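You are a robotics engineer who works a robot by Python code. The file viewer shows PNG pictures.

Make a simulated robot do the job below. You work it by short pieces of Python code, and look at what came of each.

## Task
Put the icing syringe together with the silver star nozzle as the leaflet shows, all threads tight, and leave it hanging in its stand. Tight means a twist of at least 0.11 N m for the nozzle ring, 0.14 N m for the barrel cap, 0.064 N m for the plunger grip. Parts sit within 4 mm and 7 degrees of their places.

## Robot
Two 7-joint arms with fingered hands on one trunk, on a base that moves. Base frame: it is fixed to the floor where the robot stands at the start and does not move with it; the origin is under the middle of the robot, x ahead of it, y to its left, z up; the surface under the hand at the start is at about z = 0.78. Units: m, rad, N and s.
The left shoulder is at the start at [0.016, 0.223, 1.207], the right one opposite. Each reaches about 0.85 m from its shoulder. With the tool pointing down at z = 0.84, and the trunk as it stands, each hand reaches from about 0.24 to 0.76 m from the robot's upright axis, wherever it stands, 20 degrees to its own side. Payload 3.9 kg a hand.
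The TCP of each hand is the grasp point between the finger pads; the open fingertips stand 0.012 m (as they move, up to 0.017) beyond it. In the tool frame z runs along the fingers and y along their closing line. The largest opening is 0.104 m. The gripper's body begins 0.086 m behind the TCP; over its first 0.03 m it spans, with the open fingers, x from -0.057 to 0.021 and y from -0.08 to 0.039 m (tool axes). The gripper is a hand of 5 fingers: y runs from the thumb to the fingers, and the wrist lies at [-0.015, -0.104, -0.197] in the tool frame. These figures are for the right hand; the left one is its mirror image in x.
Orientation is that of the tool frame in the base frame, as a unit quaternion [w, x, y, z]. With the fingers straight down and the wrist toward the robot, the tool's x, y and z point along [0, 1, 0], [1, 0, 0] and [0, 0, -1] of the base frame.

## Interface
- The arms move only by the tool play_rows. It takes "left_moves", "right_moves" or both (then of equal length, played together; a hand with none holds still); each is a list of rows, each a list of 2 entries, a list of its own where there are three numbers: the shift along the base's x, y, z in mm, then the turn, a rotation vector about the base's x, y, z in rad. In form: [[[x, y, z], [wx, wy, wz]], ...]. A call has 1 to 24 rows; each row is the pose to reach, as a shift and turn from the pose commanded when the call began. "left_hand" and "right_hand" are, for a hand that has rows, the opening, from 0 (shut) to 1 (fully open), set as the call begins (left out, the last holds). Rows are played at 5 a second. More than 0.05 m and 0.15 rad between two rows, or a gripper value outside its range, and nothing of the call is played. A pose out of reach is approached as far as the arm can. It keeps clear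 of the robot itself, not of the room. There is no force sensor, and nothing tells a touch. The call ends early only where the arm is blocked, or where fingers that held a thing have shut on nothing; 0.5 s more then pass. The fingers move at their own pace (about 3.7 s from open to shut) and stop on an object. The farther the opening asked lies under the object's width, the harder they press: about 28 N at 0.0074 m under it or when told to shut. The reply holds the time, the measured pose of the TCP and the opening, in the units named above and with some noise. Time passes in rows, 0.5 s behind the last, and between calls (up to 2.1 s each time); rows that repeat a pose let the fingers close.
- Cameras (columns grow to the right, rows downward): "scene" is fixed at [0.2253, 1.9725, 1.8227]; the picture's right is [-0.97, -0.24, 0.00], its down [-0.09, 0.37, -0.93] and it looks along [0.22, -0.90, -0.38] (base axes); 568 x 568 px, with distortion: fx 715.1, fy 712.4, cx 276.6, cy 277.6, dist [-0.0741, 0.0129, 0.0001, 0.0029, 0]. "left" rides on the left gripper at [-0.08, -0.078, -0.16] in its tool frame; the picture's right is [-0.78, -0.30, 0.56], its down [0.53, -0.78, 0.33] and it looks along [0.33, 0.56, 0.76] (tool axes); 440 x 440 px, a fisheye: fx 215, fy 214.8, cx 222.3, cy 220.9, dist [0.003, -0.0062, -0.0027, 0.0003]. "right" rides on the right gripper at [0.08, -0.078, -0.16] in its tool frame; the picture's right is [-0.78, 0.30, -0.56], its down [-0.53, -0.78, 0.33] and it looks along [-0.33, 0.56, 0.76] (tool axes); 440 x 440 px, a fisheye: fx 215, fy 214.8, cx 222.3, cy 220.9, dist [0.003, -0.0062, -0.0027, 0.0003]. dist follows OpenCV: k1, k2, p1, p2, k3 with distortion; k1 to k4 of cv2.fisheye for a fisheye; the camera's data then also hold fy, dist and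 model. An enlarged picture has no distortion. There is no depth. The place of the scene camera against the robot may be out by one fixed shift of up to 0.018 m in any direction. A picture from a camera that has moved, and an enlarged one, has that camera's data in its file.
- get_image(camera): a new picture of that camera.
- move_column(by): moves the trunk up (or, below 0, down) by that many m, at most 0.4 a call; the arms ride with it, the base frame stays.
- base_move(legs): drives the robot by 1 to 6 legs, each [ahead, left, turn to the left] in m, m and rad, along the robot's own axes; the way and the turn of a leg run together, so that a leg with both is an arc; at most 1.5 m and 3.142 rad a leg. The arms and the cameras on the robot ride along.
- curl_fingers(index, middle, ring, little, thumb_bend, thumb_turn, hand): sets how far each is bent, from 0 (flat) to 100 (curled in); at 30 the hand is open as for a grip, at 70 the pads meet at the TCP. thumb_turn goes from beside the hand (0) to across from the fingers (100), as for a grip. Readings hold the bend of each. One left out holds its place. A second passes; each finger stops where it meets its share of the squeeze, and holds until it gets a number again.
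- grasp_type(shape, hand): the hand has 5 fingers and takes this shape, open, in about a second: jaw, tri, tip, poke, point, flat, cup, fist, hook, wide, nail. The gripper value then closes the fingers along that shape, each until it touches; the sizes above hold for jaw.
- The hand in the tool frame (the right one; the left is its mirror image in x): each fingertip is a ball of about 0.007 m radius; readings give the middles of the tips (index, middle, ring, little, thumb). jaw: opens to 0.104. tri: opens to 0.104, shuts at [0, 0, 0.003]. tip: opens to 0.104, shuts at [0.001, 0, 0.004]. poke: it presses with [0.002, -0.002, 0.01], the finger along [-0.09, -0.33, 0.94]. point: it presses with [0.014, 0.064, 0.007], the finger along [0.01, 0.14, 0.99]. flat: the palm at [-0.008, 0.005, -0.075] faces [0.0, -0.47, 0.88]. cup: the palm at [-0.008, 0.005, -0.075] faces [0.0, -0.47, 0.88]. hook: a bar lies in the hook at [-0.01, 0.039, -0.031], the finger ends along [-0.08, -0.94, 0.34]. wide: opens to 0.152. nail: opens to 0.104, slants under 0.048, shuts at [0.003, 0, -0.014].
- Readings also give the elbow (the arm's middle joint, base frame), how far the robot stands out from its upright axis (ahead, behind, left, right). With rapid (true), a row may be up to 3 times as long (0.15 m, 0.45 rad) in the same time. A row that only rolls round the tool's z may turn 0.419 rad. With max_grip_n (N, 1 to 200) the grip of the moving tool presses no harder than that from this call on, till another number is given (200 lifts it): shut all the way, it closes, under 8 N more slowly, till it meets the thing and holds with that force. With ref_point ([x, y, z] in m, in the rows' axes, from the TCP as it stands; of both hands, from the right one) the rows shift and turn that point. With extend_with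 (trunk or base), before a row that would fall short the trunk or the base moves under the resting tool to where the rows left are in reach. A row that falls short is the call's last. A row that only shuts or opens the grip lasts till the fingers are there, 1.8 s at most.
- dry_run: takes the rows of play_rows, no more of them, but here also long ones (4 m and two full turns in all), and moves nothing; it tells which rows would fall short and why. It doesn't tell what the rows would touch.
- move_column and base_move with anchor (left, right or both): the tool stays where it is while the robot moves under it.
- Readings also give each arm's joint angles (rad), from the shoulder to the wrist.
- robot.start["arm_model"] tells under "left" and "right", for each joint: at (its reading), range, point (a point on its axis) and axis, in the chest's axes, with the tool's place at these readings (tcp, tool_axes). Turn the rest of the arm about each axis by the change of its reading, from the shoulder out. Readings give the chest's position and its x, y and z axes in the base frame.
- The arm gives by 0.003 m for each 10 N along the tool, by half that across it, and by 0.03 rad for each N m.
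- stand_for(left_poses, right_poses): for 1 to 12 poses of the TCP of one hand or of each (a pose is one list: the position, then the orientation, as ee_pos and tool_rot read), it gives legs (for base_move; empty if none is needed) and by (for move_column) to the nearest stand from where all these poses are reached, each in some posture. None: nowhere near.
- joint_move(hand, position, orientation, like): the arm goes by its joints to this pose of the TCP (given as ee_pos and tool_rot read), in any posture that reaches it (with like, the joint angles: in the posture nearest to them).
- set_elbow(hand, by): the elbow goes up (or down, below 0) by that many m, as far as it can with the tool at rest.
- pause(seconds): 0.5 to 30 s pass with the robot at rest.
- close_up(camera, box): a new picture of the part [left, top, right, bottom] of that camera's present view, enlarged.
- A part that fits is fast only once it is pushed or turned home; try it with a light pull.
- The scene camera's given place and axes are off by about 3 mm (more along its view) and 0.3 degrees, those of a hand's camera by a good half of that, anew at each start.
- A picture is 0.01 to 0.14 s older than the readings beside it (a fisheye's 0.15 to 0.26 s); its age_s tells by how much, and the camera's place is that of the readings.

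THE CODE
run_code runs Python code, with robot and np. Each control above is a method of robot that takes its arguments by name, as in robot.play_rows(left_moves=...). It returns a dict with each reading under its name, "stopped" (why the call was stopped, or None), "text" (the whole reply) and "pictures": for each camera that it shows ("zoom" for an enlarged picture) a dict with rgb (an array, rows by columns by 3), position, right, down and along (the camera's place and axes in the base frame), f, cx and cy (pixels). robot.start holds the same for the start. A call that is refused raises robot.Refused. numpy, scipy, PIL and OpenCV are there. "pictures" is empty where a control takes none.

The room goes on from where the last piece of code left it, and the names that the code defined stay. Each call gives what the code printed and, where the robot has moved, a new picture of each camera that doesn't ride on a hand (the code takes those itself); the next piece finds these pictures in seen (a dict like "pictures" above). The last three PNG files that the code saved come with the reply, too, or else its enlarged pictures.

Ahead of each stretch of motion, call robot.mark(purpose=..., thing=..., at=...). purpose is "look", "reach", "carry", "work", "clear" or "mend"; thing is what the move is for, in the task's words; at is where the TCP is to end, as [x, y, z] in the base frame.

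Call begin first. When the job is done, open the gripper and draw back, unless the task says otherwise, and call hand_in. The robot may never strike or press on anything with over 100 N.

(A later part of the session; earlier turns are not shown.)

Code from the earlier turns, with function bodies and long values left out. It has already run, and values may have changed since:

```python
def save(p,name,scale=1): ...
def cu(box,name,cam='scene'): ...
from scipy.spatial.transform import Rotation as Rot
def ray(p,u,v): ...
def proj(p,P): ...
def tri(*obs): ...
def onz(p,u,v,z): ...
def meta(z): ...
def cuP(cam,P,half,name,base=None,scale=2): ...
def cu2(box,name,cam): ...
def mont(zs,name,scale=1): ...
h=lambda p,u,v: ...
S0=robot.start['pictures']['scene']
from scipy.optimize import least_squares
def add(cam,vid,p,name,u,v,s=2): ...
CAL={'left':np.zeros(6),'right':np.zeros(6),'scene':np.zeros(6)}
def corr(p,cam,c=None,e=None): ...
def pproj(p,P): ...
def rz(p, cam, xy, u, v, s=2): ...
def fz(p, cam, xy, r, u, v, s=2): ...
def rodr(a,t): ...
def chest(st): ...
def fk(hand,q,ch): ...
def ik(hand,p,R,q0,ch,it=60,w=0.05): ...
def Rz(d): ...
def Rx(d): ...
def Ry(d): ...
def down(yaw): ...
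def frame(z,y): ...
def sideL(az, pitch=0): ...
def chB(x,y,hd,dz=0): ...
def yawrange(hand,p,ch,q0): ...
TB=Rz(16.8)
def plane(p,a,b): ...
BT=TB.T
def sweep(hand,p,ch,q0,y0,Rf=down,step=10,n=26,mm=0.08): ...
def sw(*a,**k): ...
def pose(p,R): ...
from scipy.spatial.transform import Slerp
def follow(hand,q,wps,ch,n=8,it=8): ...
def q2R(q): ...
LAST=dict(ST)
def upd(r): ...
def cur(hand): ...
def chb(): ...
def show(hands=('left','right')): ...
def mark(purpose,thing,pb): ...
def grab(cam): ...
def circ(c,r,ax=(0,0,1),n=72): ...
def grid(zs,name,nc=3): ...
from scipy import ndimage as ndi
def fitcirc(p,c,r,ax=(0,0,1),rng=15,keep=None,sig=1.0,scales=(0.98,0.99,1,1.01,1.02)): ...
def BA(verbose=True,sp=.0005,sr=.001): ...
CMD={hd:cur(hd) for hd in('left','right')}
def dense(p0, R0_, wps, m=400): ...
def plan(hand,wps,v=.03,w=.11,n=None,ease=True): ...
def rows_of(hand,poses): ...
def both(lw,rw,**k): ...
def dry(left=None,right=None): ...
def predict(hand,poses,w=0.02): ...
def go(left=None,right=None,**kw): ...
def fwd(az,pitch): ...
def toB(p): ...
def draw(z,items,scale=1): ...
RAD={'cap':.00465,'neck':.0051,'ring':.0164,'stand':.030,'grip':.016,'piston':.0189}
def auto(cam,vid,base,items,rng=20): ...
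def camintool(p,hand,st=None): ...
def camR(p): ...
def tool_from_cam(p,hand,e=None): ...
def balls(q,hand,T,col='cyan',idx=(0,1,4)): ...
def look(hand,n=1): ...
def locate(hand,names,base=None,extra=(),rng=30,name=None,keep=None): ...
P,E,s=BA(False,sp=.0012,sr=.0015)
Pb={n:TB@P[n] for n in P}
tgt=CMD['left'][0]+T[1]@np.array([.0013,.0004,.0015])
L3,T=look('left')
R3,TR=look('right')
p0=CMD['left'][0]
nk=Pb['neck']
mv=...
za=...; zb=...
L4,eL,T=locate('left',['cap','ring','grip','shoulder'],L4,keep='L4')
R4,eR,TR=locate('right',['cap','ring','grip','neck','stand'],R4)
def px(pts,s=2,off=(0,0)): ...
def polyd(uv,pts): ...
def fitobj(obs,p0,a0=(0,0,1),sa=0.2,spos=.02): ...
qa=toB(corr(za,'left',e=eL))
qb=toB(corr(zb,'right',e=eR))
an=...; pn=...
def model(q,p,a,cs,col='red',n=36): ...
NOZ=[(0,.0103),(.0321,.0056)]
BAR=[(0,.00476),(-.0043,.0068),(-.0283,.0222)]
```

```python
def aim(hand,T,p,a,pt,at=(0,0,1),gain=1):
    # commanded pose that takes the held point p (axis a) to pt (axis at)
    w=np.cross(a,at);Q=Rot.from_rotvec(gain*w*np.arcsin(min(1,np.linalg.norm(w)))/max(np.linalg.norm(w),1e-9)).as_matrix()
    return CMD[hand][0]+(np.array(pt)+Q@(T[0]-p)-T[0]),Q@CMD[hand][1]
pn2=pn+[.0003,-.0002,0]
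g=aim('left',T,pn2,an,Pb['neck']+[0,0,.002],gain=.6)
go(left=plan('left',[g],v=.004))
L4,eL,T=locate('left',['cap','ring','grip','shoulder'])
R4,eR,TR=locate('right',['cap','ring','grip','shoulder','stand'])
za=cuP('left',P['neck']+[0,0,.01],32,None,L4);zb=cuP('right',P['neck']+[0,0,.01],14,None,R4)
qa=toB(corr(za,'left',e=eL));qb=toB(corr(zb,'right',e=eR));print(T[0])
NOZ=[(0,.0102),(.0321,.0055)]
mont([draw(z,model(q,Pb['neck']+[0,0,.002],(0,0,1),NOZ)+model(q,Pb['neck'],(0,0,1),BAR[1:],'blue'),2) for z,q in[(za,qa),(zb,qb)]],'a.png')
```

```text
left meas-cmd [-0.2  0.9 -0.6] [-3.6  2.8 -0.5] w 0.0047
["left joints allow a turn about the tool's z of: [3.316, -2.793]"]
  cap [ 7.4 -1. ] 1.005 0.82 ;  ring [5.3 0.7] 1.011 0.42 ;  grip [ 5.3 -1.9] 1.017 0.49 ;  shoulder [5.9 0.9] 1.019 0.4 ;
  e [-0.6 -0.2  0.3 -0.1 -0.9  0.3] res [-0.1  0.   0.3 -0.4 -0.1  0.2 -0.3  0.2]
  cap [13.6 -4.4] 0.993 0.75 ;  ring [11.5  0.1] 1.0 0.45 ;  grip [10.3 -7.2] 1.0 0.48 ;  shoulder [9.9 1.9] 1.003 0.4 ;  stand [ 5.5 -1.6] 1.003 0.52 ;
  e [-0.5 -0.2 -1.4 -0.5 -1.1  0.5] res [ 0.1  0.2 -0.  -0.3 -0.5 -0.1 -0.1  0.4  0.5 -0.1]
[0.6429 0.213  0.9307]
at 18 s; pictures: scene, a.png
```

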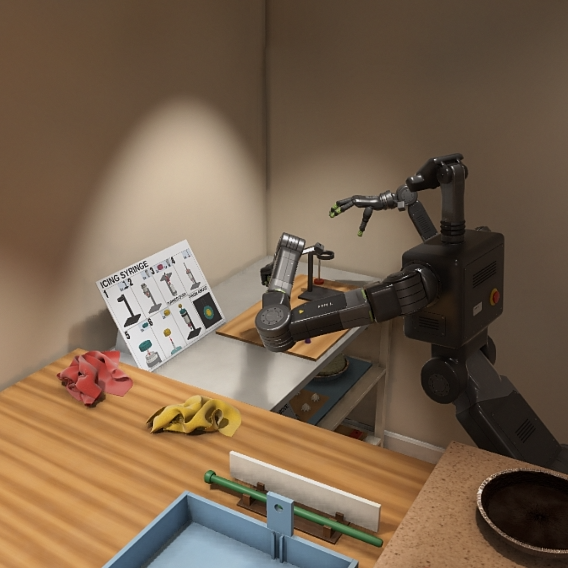

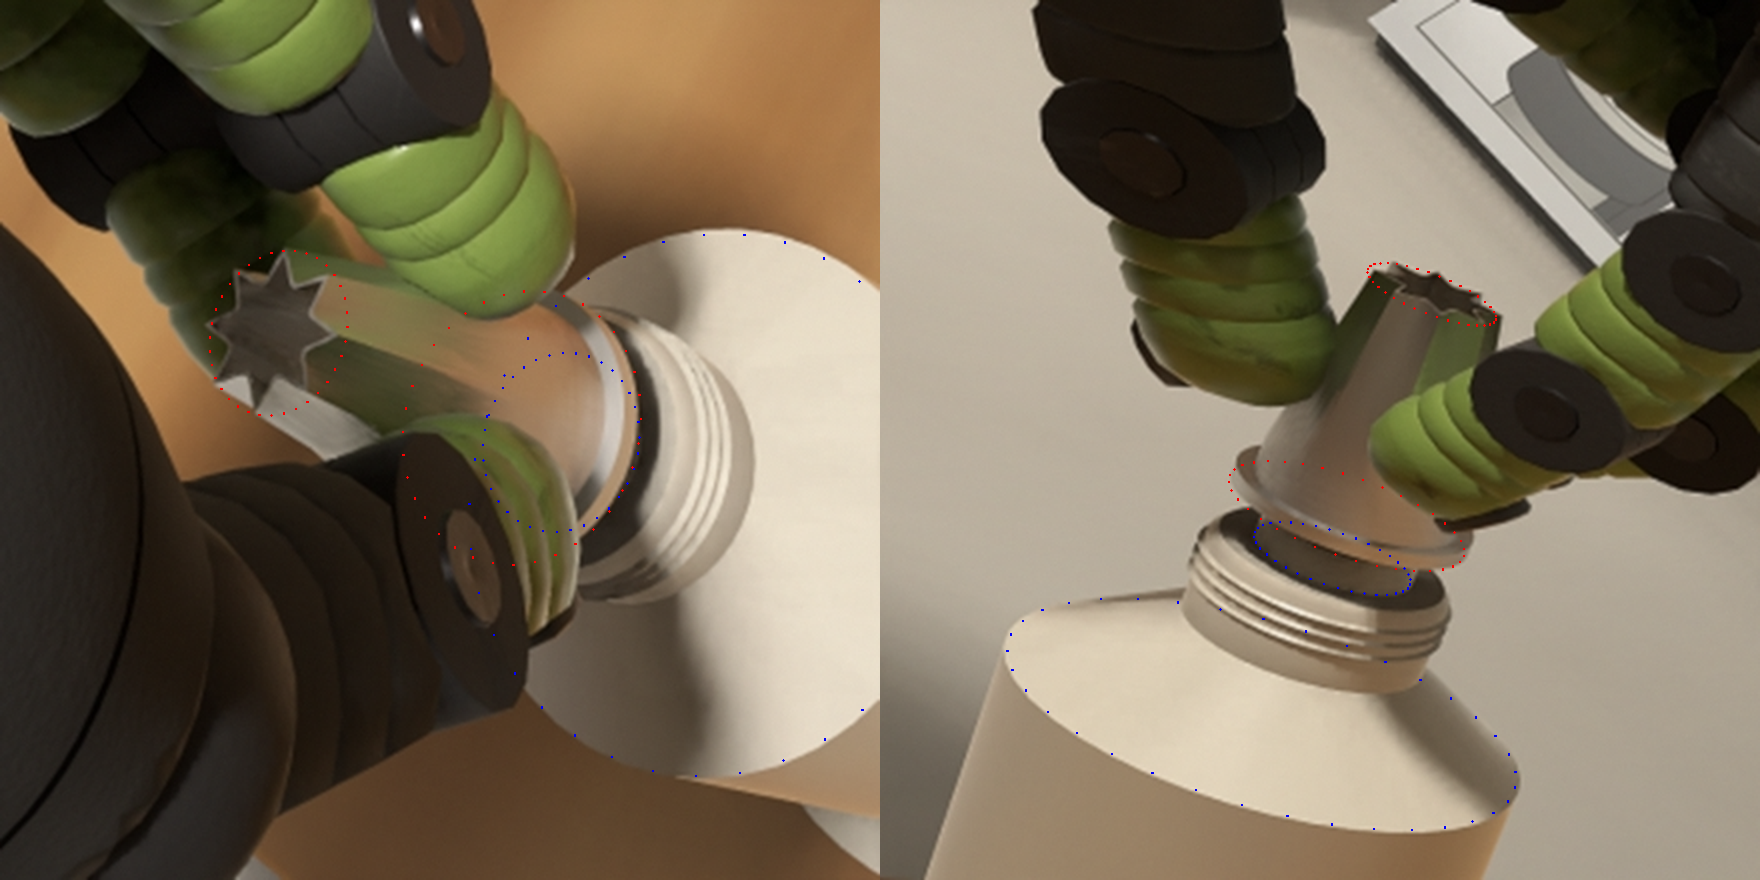

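```python
go(left=plan('left',[(CMD['left'][0]+[-.0001,0,-.0072],None)],v=.002,ease=False))
L4,eL,T=locate('left',['cap','ring','grip','shoulder'])
R4,eR,TR=locate('right',['cap','ring','grip','shoulder','stand'])
za=cuP('left',P['neck']+[0,0,.01],32,None,L4);zb=cuP('right',P['neck']+[0,0,.01],14,None,R4)
qa=toB(corr(za,'left',e=eL));qb=toB(corr(zb,'right',e=eR));print(T[0])
mont([draw(z,model(q,Pb['neck']+[0,0,-.0043],(0,0,1),NOZ)+model(q,Pb['neck'],(0,0,1),BAR[2:],'blue'),1.5) for z,q in[(za,qa),(zb,qb)]],'a.png')
```

```text
left meas-cmd [1.  1.1 1.4] [ 0.8  3.5 -2.4] w 0.0047
["left joints allow a turn about the tool's z of: [3.316, -2.793]"]
  cap [0.5 1.9] 1.003 0.82 ;  ring [ 0.9 -0.3] 1.008 0.42 ;  grip [-0.2  2.9] 1.009 0.49 ;  shoulder [ 0.3 -5.3] 1.013 0.35 ;
  e [-0.2  0.8 -0.6  0.8 -0.4 -2.8] res [-0.7 -0.1  0.1 -0.8  0.4 -0.   0.1  0.9]
  cap [12.8 -4. ] 0.995 0.75 ;  ring [10.9 -0.1] 1.002 0.45 ;  grip [ 9.8 -6.6] 1.001 0.48 ;  shoulder [9.4 1.7] 1.004 0.41 ;  stand [ 5.5 -1.6] 1.004 0.52 ;
  e [-0.6 -0.1 -1.3 -0.5 -1.1  0.5] res [ 0.1  0.1  0.  -0.2 -0.5 -0.1 -0.2  0.3  0.5 -0. ]
[0.6429 0.2126 0.9242]
at 20 s; pictures: scene, a.png
```

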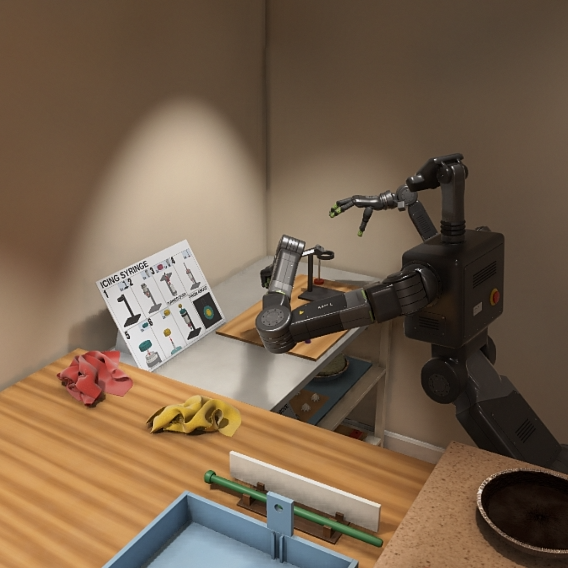

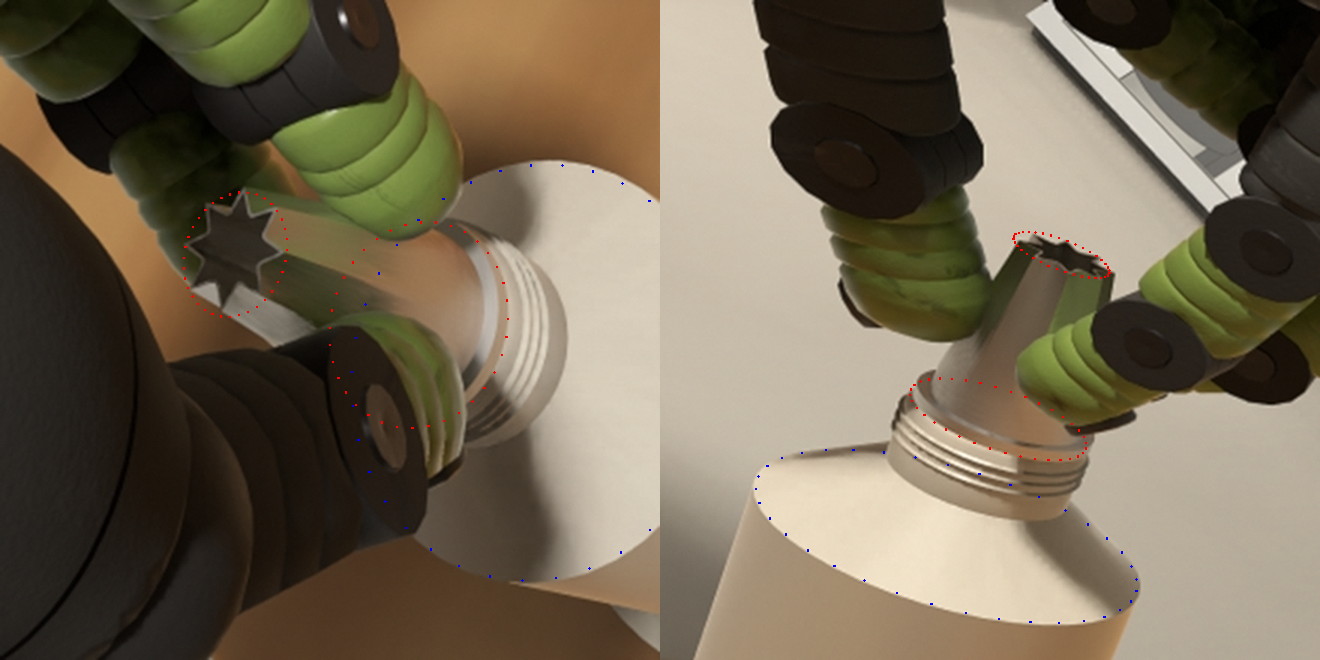

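```python
p0,R0c=CMD['left'];rg=Pb['ring']
mark('clear','silver star nozzle',p0+[0,0,.04])
go(left=[(p0,R0c)]*2+[(p0+[0,0,.0005],R0c)],left_hand=0.45)
if LAST['left_grip_width']>0.018:
    mark('reach','nozzle ring',rg)
    mv=plan('left',[(p0+[0,0,.06],None),(np.r_[rg[0],rg[1]+.02,.985],down(-25)),(np.r_[rg[:2],.93],down(-20)),(np.r_[rg[:2],.835],down(-20))],v=.022)
    predict('left',mv)
    if dry(left=mv):
        go(left=mv);show(['left'])
        L5,eL,T=locate('left',['cap','ring','grip','stand'],keep='L5',name='b.png')
        R5,eR,TR=locate('right',['cap','grip','shoulder','stand'])
        print(T[0],'ring in tool',T[1].T@(Pb['ring']-T[0])*1000)
        za=cuP('left',P['ring']+[0,0,.01],55,None,L5);zb=cuP('right',P['ring']+[0,0,.01],24,None,R5);zc=cuP('right',P['neck']+[0,0,.01],14,None,R5)
        qa=toB(corr(za,'left',e=eL));qb=toB(corr(zb,'right',e=eR));qc=toB(corr(zc,'right',e=eR))
        mont([draw(za,balls(qa,'left',T)),draw(zb,balls(qb,'left',T)),draw(zc,model(qc,Pb['neck']+[0,0,-.0043],(0,0,1),NOZ))],'a.png',1.2)
```

```text
left meas-cmd [ 1.2  1.2 -0.4] [ 0.8  3.5 -2.4] w 0.0458
["left joints allow a turn about the tool's z of: [3.316, -2.793]"]
left n 15 err 0.0 margin 0.44 elbow min [0.459 0.431 0.996] end [0.493 0.434 0.996] wrist min [0.563 0.143 1.032] end [0.569 0.143 1.032] q [ 1.31  0.36 -1.32  1.64  0.69 -1.37  1.05]
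dry: ['every row is in reach']
left meas-cmd [-0.   0.7  0.7] [ 1.5  1.4 -1.2] w 0.0458
["left joints allow a turn about the tool's z of: [2.269, -2.094]"]
t 24.9 stopped None base [0.1553, 0.1305, -0.458] chest [0.1111 0.17   1.1057]
left p [0.6624 0.0939 0.8357] z [-0.001  0.001 -1.   ] y [ 0.939 -0.343 -0.002] w 0.0458 elbow [0.486 0.434 0.974]
   q [1.234, 0.346, -1.203, 1.653, 0.627, -1.433, 0.976] bend [52.0, 52.0, 95.0, 96.0, 54.0, 100.0]
   tips [[-8.9, 31.3, 4.2], [9.6, 31.0, 4.1], [25.1, -6.7, -56.1], [35.9, -7.0, -62.4], [1.1, -32.0, 4.2]]
  cap [-8.5 11.4] 0.995 0.65 ;  ring [15.8  4.9] 1.0 0.31 ;grip out of view
stand out of view

  e [-2.2 -1.2 -2.5 -0.2 -0.4 -0.9] res [ 0.1 -0.2 -0.2  0.2]
  cap [13.  -4.6] 0.994 0.75 ;  grip [ 9.9 -7.2] 1.0 0.48 ;  shoulder [10.2  1.2] 1.011 0.33 ;  stand [ 5.4 -2.1] 1.003 0.52 ;
  e [-0.5 -0.1 -1.2 -0.5 -1.5  0.3] res [ 0.1 -0.1 -0.7 -0.1 -0.3  0.3  0.7  0. ]
[0.6633 0.0931 0.8389] ring in tool [-0.2381 -0.8297 29.8652]
at 25 s; pictures: scene, b.png, a.png
```

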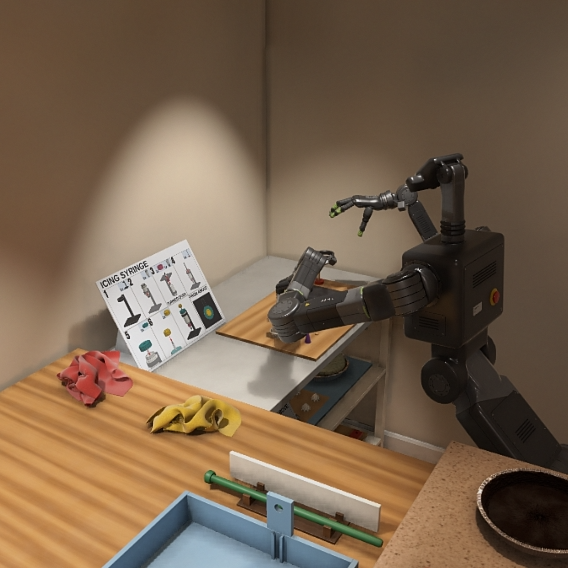

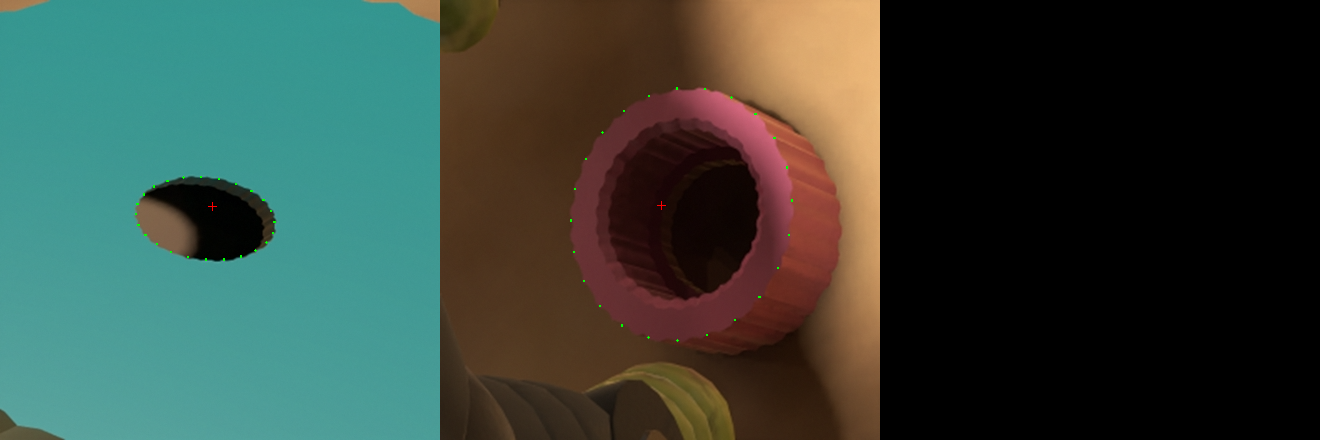

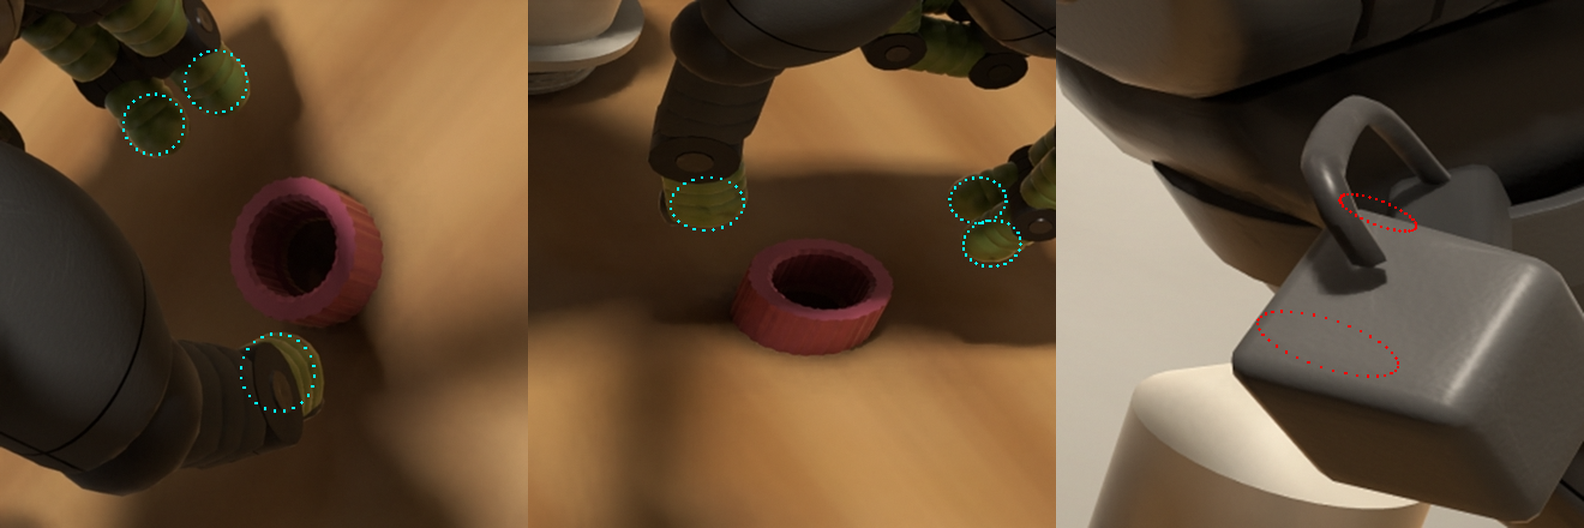

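```python
tgt=CMD['left'][0]+T[1]@np.array([-.0006,-.0011,.0310])
go(left=plan('left',[(tgt,None)],v=.009))
L5,eL,T=locate('left',['cap','ring']);rt=T[1].T@(Pb['ring']-T[0])*1000;print(T[0],'ring in tool',rt)
d=np.clip(rt-[.4,.3,-1.6],-2,2)/1000
go(left=[(CMD['left'][0]+T[1]@d,CMD['left'][1])]*4,left_hand=0.0,max_grip_n=8);show(['left'])
L5,T=look('left');R5,TR=look('right')
za=cuP('left',P['ring']+[0,0,.0],45,None,L5);zb=cuP('right',P['ring']+[0,0,.0],20,None,R5)
mont([za,zb,L5],'a.png',1.2)
```

```text
left meas-cmd [-0.1  0.3 -0.1] [ 1.5  1.4 -1.2] w 0.0459
["left joints allow a turn about the tool's z of: [2.269, -2.094]"]
  cap [17.9 -8. ] 1.027 0.66 ;  ring [ 6.5 -6.2] 1.013 0.34 ;
  e [-0.7  0.7  0.6 -0.5 -0.5 -0.3] res [-0.  -0.  -0.   0.1]
[0.6617 0.0926 0.8053] ring in tool [ 0.8214  0.573  -3.7441]
left meas-cmd [-0.4 -0.7 -0. ] [ 1.5  1.4 -1.2] w 0.0261
["left joints allow a turn about the tool's z of: [2.269, -2.094]"]
t 28.0 stopped None base [0.1553, 0.1305, -0.458] chest [0.1116 0.1698 1.105 ]
left p [0.6612 0.0927 0.806 ] z [-0.001  0.001 -1.   ] y [ 0.939 -0.343 -0.002] w 0.0261 elbow [0.482 0.431 0.964]
   q [1.199, 0.347, -1.239, 1.634, 0.59, -1.379, 0.995] bend [61.0, 60.0, 97.0, 97.0, 59.0, 100.0]
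   tips [[-9.4, 18.2, 3.7], [9.6, 19.7, 4.0], [25.0, -6.5, -58.2], [36.3, -7.8, -64.2], [0.4, -22.1, 3.1]]
at 28 s; pictures: scene, a.png
```

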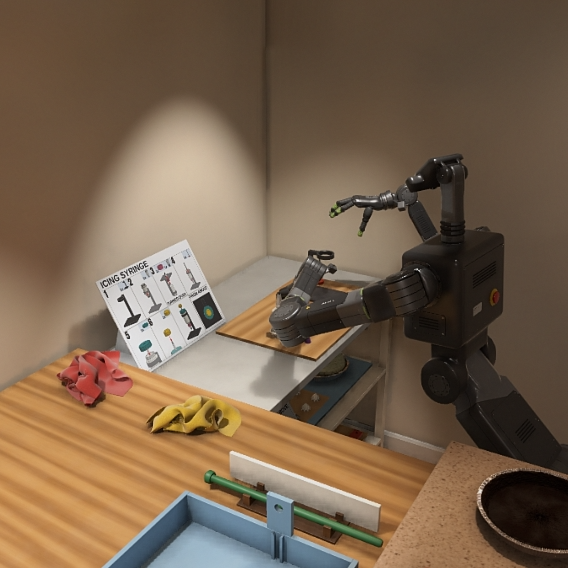

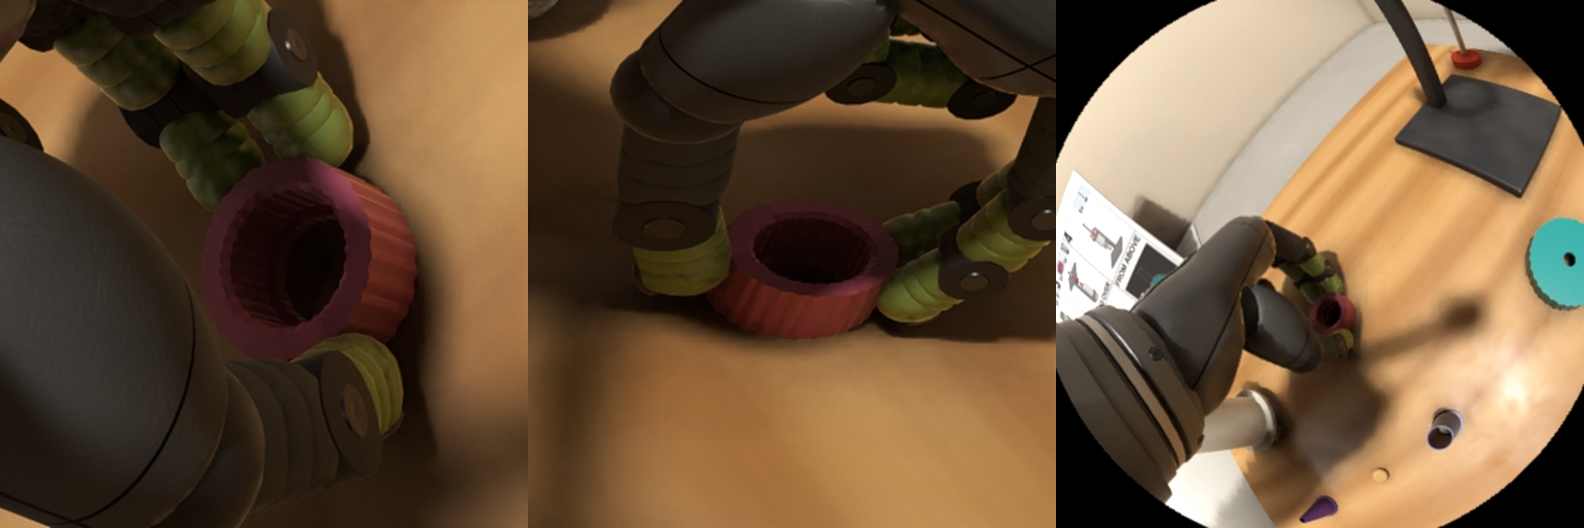

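```python
HS=np.array([[.010,.035,-.065,.016],[-.018,.035,-.065,.016],[-.043,.03,-.07,.016],[.01,.045,-.03,.012],[-.01,.045,-.03,.012],[-.017,-.005,-.098,.042],[-.015,-.05,-.13,.048],[-.015,-.104,-.197,.066],[.085,-.085,-.17,.033],[0,-.04,-.055,.02],[-.035,.01,-.048,.024]])
OB={'barrel':(.6425,.2143,.0225,.794,.88),'bflange':(.6425,.2143,.029,.794,.813),'bnoz':(.6425,.2143,.012,.88,.936),'stand':(.655,-.121,.03,.945,.96),'post':(.712,-.121,.009,.8,.96),'plunger':(.729,-.223,.005,.8,.92),'blue':(.545,.089,.01,.794,.826),'purple':(.5445,.208,.01,.794,.826),'cap':(.5485,-.036,.029,.794,.81),'grip':(.5516,-.168,.016,.794,.815)}
def spheres(hand,p,R,pts):
    S=HS.copy()
    if hand=='left': S[:,0]*=-1
    o=[np.r_[p+R@s[:3],s[3]] for s in S]
    o+=[np.r_[pts[3],.08]]+[np.r_[pts[3]*(1-t)+pts[5]*t,.058] for t in(.25,.5,.75)]
    return np.array(o)
def clear(left=None,right=None,skip=()):
    best={};qs={hd:np.array(LAST[hd+'_joint angles']) for hd in('left','right')};n=len(left or right);inf={hd:[0,9,0] for hd in qs}
    def put(k,d,i):
        j=int(np.argmin(d))
        if k not in best or d[j]<best[k][0]: best[k]=(float(d[j]),j,i)
    for i in range(n):
        Ss={}
        for hd,ps in(('left',left),('right',right)):
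            p,R=ps[i] if ps else CMD[hd]
            qn,e,m,pts=ik(hd,p,R,qs[hd],chb(),8,.02 if ps else 0);inf[hd]=[max(inf[hd][0],e),min(inf[hd][1],m),inf[hd][2]+np.linalg.norm(qn-qs[hd])];qs[hd]=qn
            S=Ss[hd]=spheres(hd,p,R,pts)
            if not ps: continue
            put(hd[0]+':wall',S[:,1]+.435-S[:,3],i);put(hd[0]+':table',np.hypot(np.maximum(.464-S[:,0],0),np.maximum(S[:,2]-.794,0))-S[:,3],i)
            put(hd[0]+':counter',np.hypot(np.maximum(.71-S[:,1],0),np.maximum(S[:,2]-.89,0))-S[:,3],i)
            for k,(x,y,r,z0,z1) in OB.items():
                if k in skip: continue
                put(hd[0]+':'+k,np.hypot(np.maximum(np.hypot(S[:,0]-x,S[:,1]-y)-r,0),np.maximum(0,np.maximum(z0-S[:,2],S[:,2]-z1)))-S[:,3],i)
        a,b=Ss['left'],Ss['right'];put('hands',(np.linalg.norm(a[:,None,:3]-b[None,:,:3],axis=2)-a[:,None,3]-b[None,:,3]).min(1),i)
    print({k:(round(v[0]*1000),v[1],v[2]) for k,v in best.items() if v[0]<.06})
    for hd,ps in(('left',left),('right',right)):
        if ps: print('  ',hd,'n',n,'err/margin/travel',np.round(inf[hd],3),'q',qs[hd].round(2))
    return qs
def hand_over(az,rl,rel,el=0):
    RL=Rz(az)@Ry(el)@Rx(-rl)@frame([1,0,0],[0,1,0]);return RL,frame(-RL[:,2],rodr(RL[:,2],np.radians(rel))@RL[:,1])
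p0,R0c=CMD['left']
for H,az,rl,el in[((.60,.10,1.07),-95,50,0),((.60,.10,1.07),-105,45,0),((.60,.10,1.07),-100,40,-10),((.62,.12,1.08),-100,55,-10)]:
    H=np.array(H);RL,RH=hand_over(az,rl,102,el)
    mv=both([(p0+[0,0,.12],R0c),(np.r_[.63,.09,1.04],Slerp([0,1],Rot.from_matrix([R0c,RL]))(.4).as_matrix()),(H,RL)],[(H-RH[:,2]*.15+[0,0,.02],Slerp([0,1],Rot.from_matrix([CMD['right'][1],RH]))(.7).as_matrix()),(H-RH[:,2]*.045,RH)],v=.025,w=.1)
    print(H,az,rl,el);clear(**mv);dry(**mv)
```

```text
[0.6  0.1  1.07] -95 50 0
{'l:table': (41, 4, 0), 'l:barrel': (48, 5, 0), 'l:bnoz': (33, 6, 0), 'r:stand': (35, 7, 24)}
   left n 25 err/margin/travel [0.    0.405 2.172] q [ 1.04  0.59 -0.6   2.04  1.24 -1.18  2.36]
   right n 25 err/margin/travel [0.    0.457 1.069] q [ 0.57  0.06 -0.01  1.73  1.87 -1.   -0.34]
dry: ['every row is in reach']
[0.6  0.1  1.07] -105 45 0
{'l:table': (41, 4, 0), 'l:barrel': (48, 5, 0), 'l:bnoz': (33, 6, 0)}
   left n 24 err/margin/travel [0.    0.417 1.994] q [ 1.05  0.6  -0.6   1.93  1.43 -1.13  2.04]
   right n 24 err/margin/travel [0.    0.435 1.166] q [ 0.48  0.03 -0.02  1.86  1.8  -0.87 -0.43]
dry: ['every row is in reach']
[0.6  0.1  1.07] -100 40 -10
{'l:table': (41, 4, 0), 'l:barrel': (48, 5, 0), 'l:bnoz': (33, 6, 0), 'r:stand': (54, 7, 24)}
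   left n 25 err/margin/travel [0.    0.452 2.135] q [ 0.85  0.57 -0.5   2.03  1.28 -0.95  2.07]
   right n 25 err/margin/travel [0.    0.535 0.993] q [ 0.62  0.13 -0.05  1.78  1.81 -1.   -0.42]
dry: ['every row is in reach']
[0.62 0.12 1.08] -100 55 -10
{'l:table': (41, 4, 0), 'l:barrel': (48, 5, 0), 'l:bnoz': (33, 6, 0)}
   left n 26 err/margin/travel [0.    0.413 2.173] q [ 0.99  0.63 -0.54  1.89  1.54 -1.07  2.15]
   right n 26 err/margin/travel [0.    0.569 0.953] q [ 0.66  0.17 -0.15  1.84  1.57 -0.85 -0.01]
dry: ['every row is in reach']
at 28 s; pictures: scene
```

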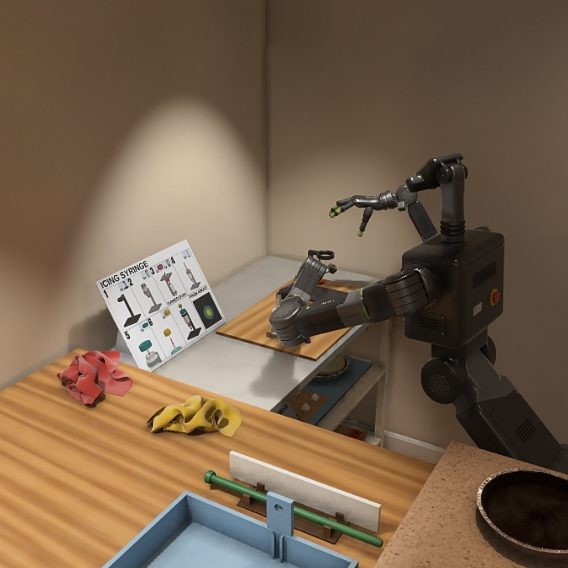

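```python
H=np.array((.615,.11,1.075));RL,RH=hand_over(-100,46,102,-10)
mv=both([(p0+[0,0,.12],R0c),(np.r_[.63,.09,1.04],Slerp([0,1],Rot.from_matrix([R0c,RL]))(.4).as_matrix()),(H,RL)],[(H-RH[:,2]*.15+[0,0,.02],Slerp([0,1],Rot.from_matrix([CMD['right'][1],RH]))(.7).as_matrix()),(H-RH[:,2]*.045,RH)],v=.028,w=.11)
clear(**mv)
if dry(**mv):
    mark('carry','nozzle ring',H)
    upd(robot.grasp_type(shape='tri',hand='right'))
    go(**mv,right_hand=.48);show()
    L6,T=look('left');R6,TR=look('right')
    c=BT@(T[0]+T[1][:,2]*.015)
    za=cuP('left',c,60,None,L6);zb=cuP('right',c,60,None,R6);zc=cuP('scene',c,30,None,S0)
    mont([za,zb],'a.png',2);mont([zc,L6,R6],'b.png')
```

```text
{'l:table': (42, 4, 0), 'l:barrel': (48, 5, 0), 'l:bnoz': (33, 6, 0), 'r:stand': (52, 7, 22)}
   left n 23 err/margin/travel [0.    0.433 2.116] q [ 0.91  0.58 -0.5   1.95  1.4  -1.02  2.08]
   right n 23 err/margin/travel [0.    0.534 0.947] q [ 0.65  0.13 -0.09  1.78  1.72 -0.94 -0.28]
dry: ['every row is in reach']
left meas-cmd [ 0.3  1.6 -0.2] [2.  1.7 0.4] w 0.0242
right meas-cmd [-0.4  0.5  0.1] [ 6.2  1.4 -4.6] w 0.0497
["left joints allow a turn about the tool's z of: [1.047, -2.094]", "right joints allow a turn about the tool's z of: [3.665, -2.793]"]
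t 34.7 stopped None base [0.1553, 0.1305, -0.458] chest [0.1111 0.1717 1.1056]
left p [0.6153 0.1116 1.0748] z [-0.17  -0.97   0.172] y [ 0.661 -0.242 -0.71 ] w 0.0242 elbow [0.417 0.469 0.884]
   q [0.815, 0.393, -0.293, 1.957, 1.29, -1.236, 2.028] bend [61.0, 60.0, 100.0, 100.0, 60.0, 100.0]
   tips [[-9.4, 18.2, 3.7], [9.6, 19.7, 4.0], [24.4, -4.4, -65.4], [36.8, -5.1, -70.8], [0.6, -21.1, 3.7]]
right p [0.6069 0.0669 1.0829] z [ 0.175  0.97  -0.168] y [0.577 0.037 0.816] w 0.0497 elbow [ 0.281 -0.152  0.835]
   q [0.658, 0.22, -0.169, 1.796, 1.794, -0.84, -0.29] bend [51.0, 51.0, 95.0, 96.0, 51.0, 100.0]
   tips [[9.4, 31.7, 3.8], [-9.4, 32.0, 3.8], [-25.3, -7.0, -55.0], [-37.3, -7.6, -62.4], [-0.1, -32.6, 2.8]]
at 35 s; pictures: scene, a.png, b.png
```

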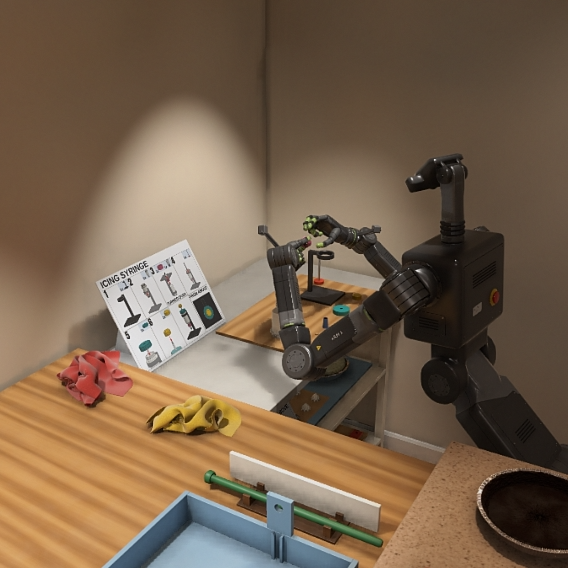

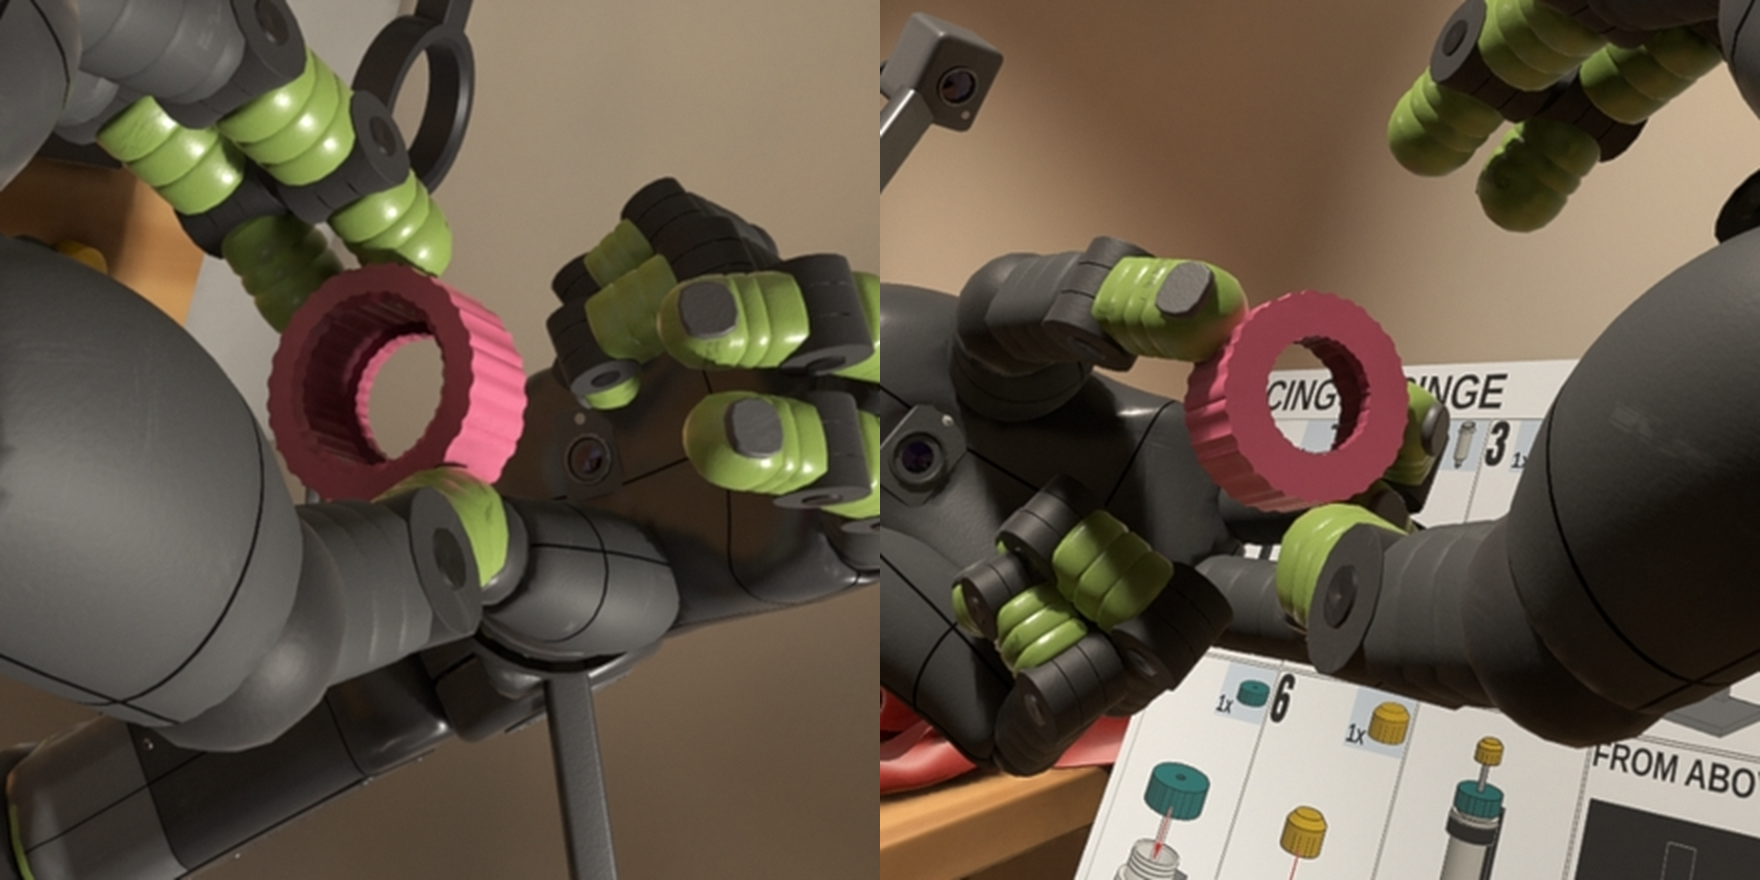

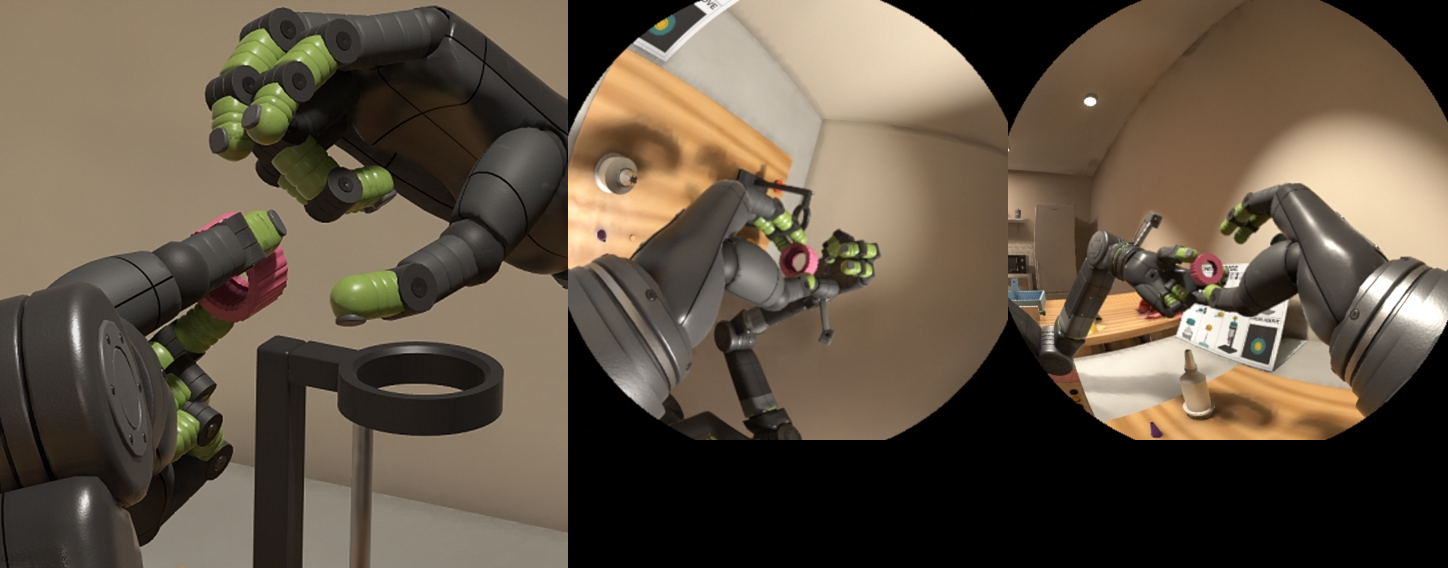

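```python
def edges(q,c,r,a,k=4,shift=(0,0),n=60,side=None,minG=.04,mask=None):
    im=np.log(q['rgb'].astype(float)+20);im=ndi.gaussian_filter(im,(.7,.7,0))
    X=circ(c,r,a,n);uv=pproj(q,X)+shift
    t=np.roll(uv,-1,0)-np.roll(uv,1,0);t/=np.linalg.norm(t,axis=1)[:,None];nr=np.stack([t[:,1],-t[:,0]],1);o=[]
    face=((X-c)*(q['position']-X)).sum(1)
    for i in range(n):
        if side is not None and face[i]*side<0: continue
        if mask is not None and not mask(uv[i]): continue
        if uv[i].min()<k or uv[i].max()>im.shape[0]-k-1: continue
        s=np.arange(-k,k+.01,.25)
        v=np.mean([np.stack([ndi.map_coordinates(im[...,ch],(uv[i]+s[:,None]*nr[i]+j*t[i])[:,::-1].T,order=1) for ch in range(3)],1) for j in(-2,-1,0,1,2)],0)
        g=ndi.gaussian_filter1d(np.linalg.norm(np.gradient(v,.25,axis=0),axis=1),2);j=g.argmax()
        if g[j]>minG and 0<j<len(s)-1: o.append(uv[i]+s[j]*nr[i])
    return np.array(o).reshape(-1,2)
import io,contextlib
def refine(spec,p,a,ks=(5,3,2),extra=(),**kw):
    for k in ks:
        obs=[(s[0],s[1],s[2],edges(s[0],p+s[1]*np.array(a),s[2],a,k,side=s[3] if len(s)>3 else None,mask=s[4] if len(s)>4 else None)) for s in spec]
        b=io.StringIO()
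        with contextlib.redirect_stdout(b): p,a=fitobj([o for o in obs if len(o[3])]+list(extra),p,a,**kw)
    print(b.getvalue().split('res')[0],[(len(o[3]),round(float(np.median(np.abs(polyd(pproj(o[0],circ(p+o[1]*a,o[2],a,90)),o[3])))),2)) for o in obs if len(o[3])])
    return p,a
def coarse(q,p,a,hh,r,rng=25):
    c,s_,sc=fitcirc(q,p+hh*np.array(a),r,a,rng=rng);o,d=ray(q,*c);X=p+hh*np.array(a)
    print('coarse',(c-pproj(q,X)[0]).round(1),round(s_,3),round(sc,2));return o+d*np.linalg.norm(X-o)-hh*np.array(a)
pr=T[0]+T[1]@[.0004,0,.0125];ar=-T[1][:,2]   # lip face, axis toward the mouth
za=cuP('left',BT@(pr+ar*.007),30,None,L6);zb=cuP('right',BT@(pr+ar*.007),26,None,R6)
qa=toB(corr(za,'left'));qb=toB(corr(zb,'right'))
p1,a1=refine([(qa,.0147,.0162),(qa,0,.0162,1)],coarse(qa,pr,ar,.0147,.0162),ar)
p2,a2=refine([(qb,0,.0162),(qb,.0147,.0162,1)],coarse(qb,pr,ar,0,.0162),ar)
print('lip hole',fitcirc(qb,p2,.0092,a2,rng=3))
for p_,a_ in[(pr,ar),(p1,a1),(p2,a2)]: print('in L',T[1].T@(p_-T[0])*1000,T[1].T@a_,'in R',TR[1].T@(p_-TR[0])*1000,TR[1].T@a_)
RING=[(0,.0162),(.0147,.0162)]
mont([draw(za,model(qa,p1,a1,RING,'lime'),1.3),draw(zb,model(qb,p2,a2,RING,'lime'),1.3)],'a.png')
print(T[0]-CMD['left'][0],TR[0]-CMD['right'][0])
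print('left tips in R',[(TR[1].T@(T[0]+T[1]@np.array(LAST['left_fingertips'][i])-TR[0])*1000).round(1) for i in(0,1,4)])
```

```text
coarse [1.3 9.1] 1.018 0.44
fit [0.6122 0.0995 1.0772] [ 0.194  0.967 -0.168] sd [0.08 0.31 0.17] [0.005 0.006]  [(42, 0.55), (11, 0.39)]
coarse [-3.5  2.1] 1.013 0.4
fit [0.6113 0.0959 1.0757] [ 0.182  0.967 -0.177] sd [0.19 0.24 0.05] [0.005 0.005]  [(50, 0.78), (20, 0.51)]
lip hole (array([242.0901, 199.2018]), np.float64(0.9821106948866192), np.float64(0.4571926591907968))
in L [ 0.4 -0.  12.5] [-0.  0. -1.] in R [-3.8619 -2.0342 32.5009] [-0.     -0.0072  1.    ]
in L [ 0.0335 -2.168  10.8181] [-0.0196  0.0121 -0.9997] in R [-1.8157 -1.2419 34.1886] [-0.016   0.0095  0.9998]
in L [ 1.7462 -0.8308 14.1702] [-0.0047  0.0107 -0.9999] in R [-2.7719 -3.1686 30.8225] [-0.0115 -0.0048  0.9999]
[ 0.0005 -0.0006 -0.0011] [-0.0018  0.0004  0.0022]
left tips in R [array([-23.7,   3.7,  41.3]), array([-21.2, -15.2,  40.9]), array([16.8,  2. , 41.3])]
at 35 s; pictures: a.png
```

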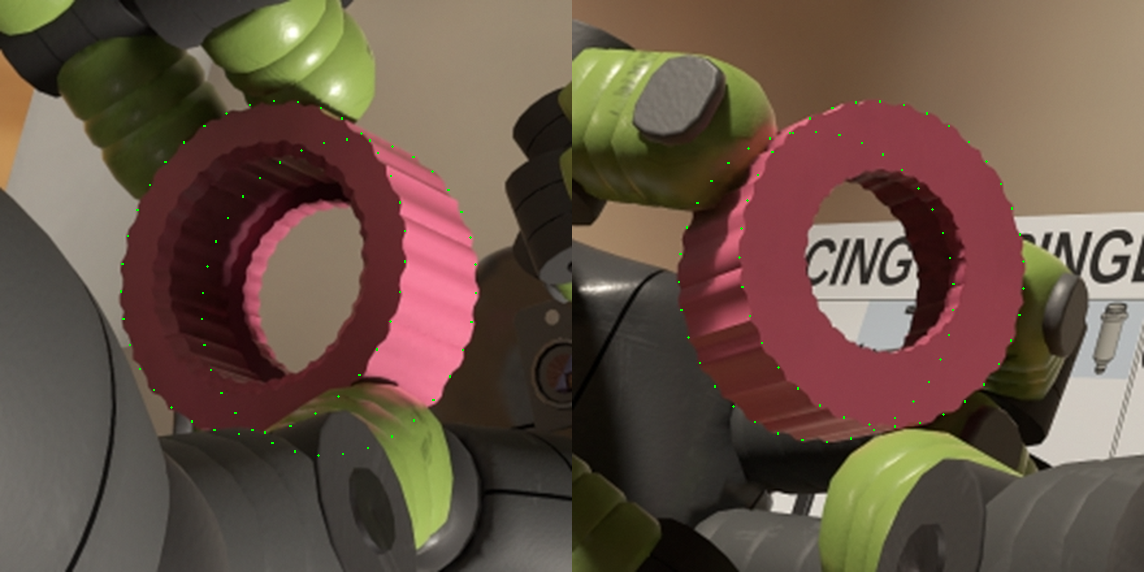

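```python
pR,RRc=CMD['right']
mark('reach','nozzle ring',pR+TR[1]@[-.0038,-.0022,.036])
go(right=plan('right',[(pR+TR[1]@[-.0038,-.0022,.015],None),(pR+TR[1]@[-.0038,-.0022,.036],None)],v=.01),right_hand=.41)
RR_=.0164
L6,T=look('left');R6,TR=look('right')
pr=T[0]+T[1]@[.0008,-.001,.0128];ar=-T[1][:,2]
za=cuP('left',BT@(pr+ar*.007),45,None,L6);zb=cuP('right',BT@(pr+ar*.007),45,None,R6)
qa=toB(corr(za,'left'));qb=toB(corr(zb,'right'))
p2,a2=refine([(qb,0,RR_),(qb,.0147,RR_,1)],coarse(qb,pr,ar,0,RR_),ar)
for p_,a_ in[(pr,ar),(p2,a2)]: print('in R',TR[1].T@(p_-TR[0])*1000,TR[1].T@a_)
zc=cuP('scene',BT@pr,20,None,S0)
mont([za,zb,zc],'a.png',1.1)
```

```text
right meas-cmd [-1.1  1.   0.5] [ 7.   1.7 -2. ] w 0.0424
["right joints allow a turn about the tool's z of: [0.175, -2.793]"]
coarse [-3.4  5.7] 0.997 0.48
fit [0.6126 0.0991 1.0753] [ 0.18   0.97  -0.164] sd [0.24 0.27 0.05] [0.006 0.005]  [(57, 0.58), (23, 0.47)]
in R [ 1.1912  0.6208 -5.1302] [-0.0006 -0.008   1.    ]
in R [ 0.5309  0.1274 -3.2279] [-0.0017  0.0045  1.    ]
at 36 s; pictures: scene, a.png
```

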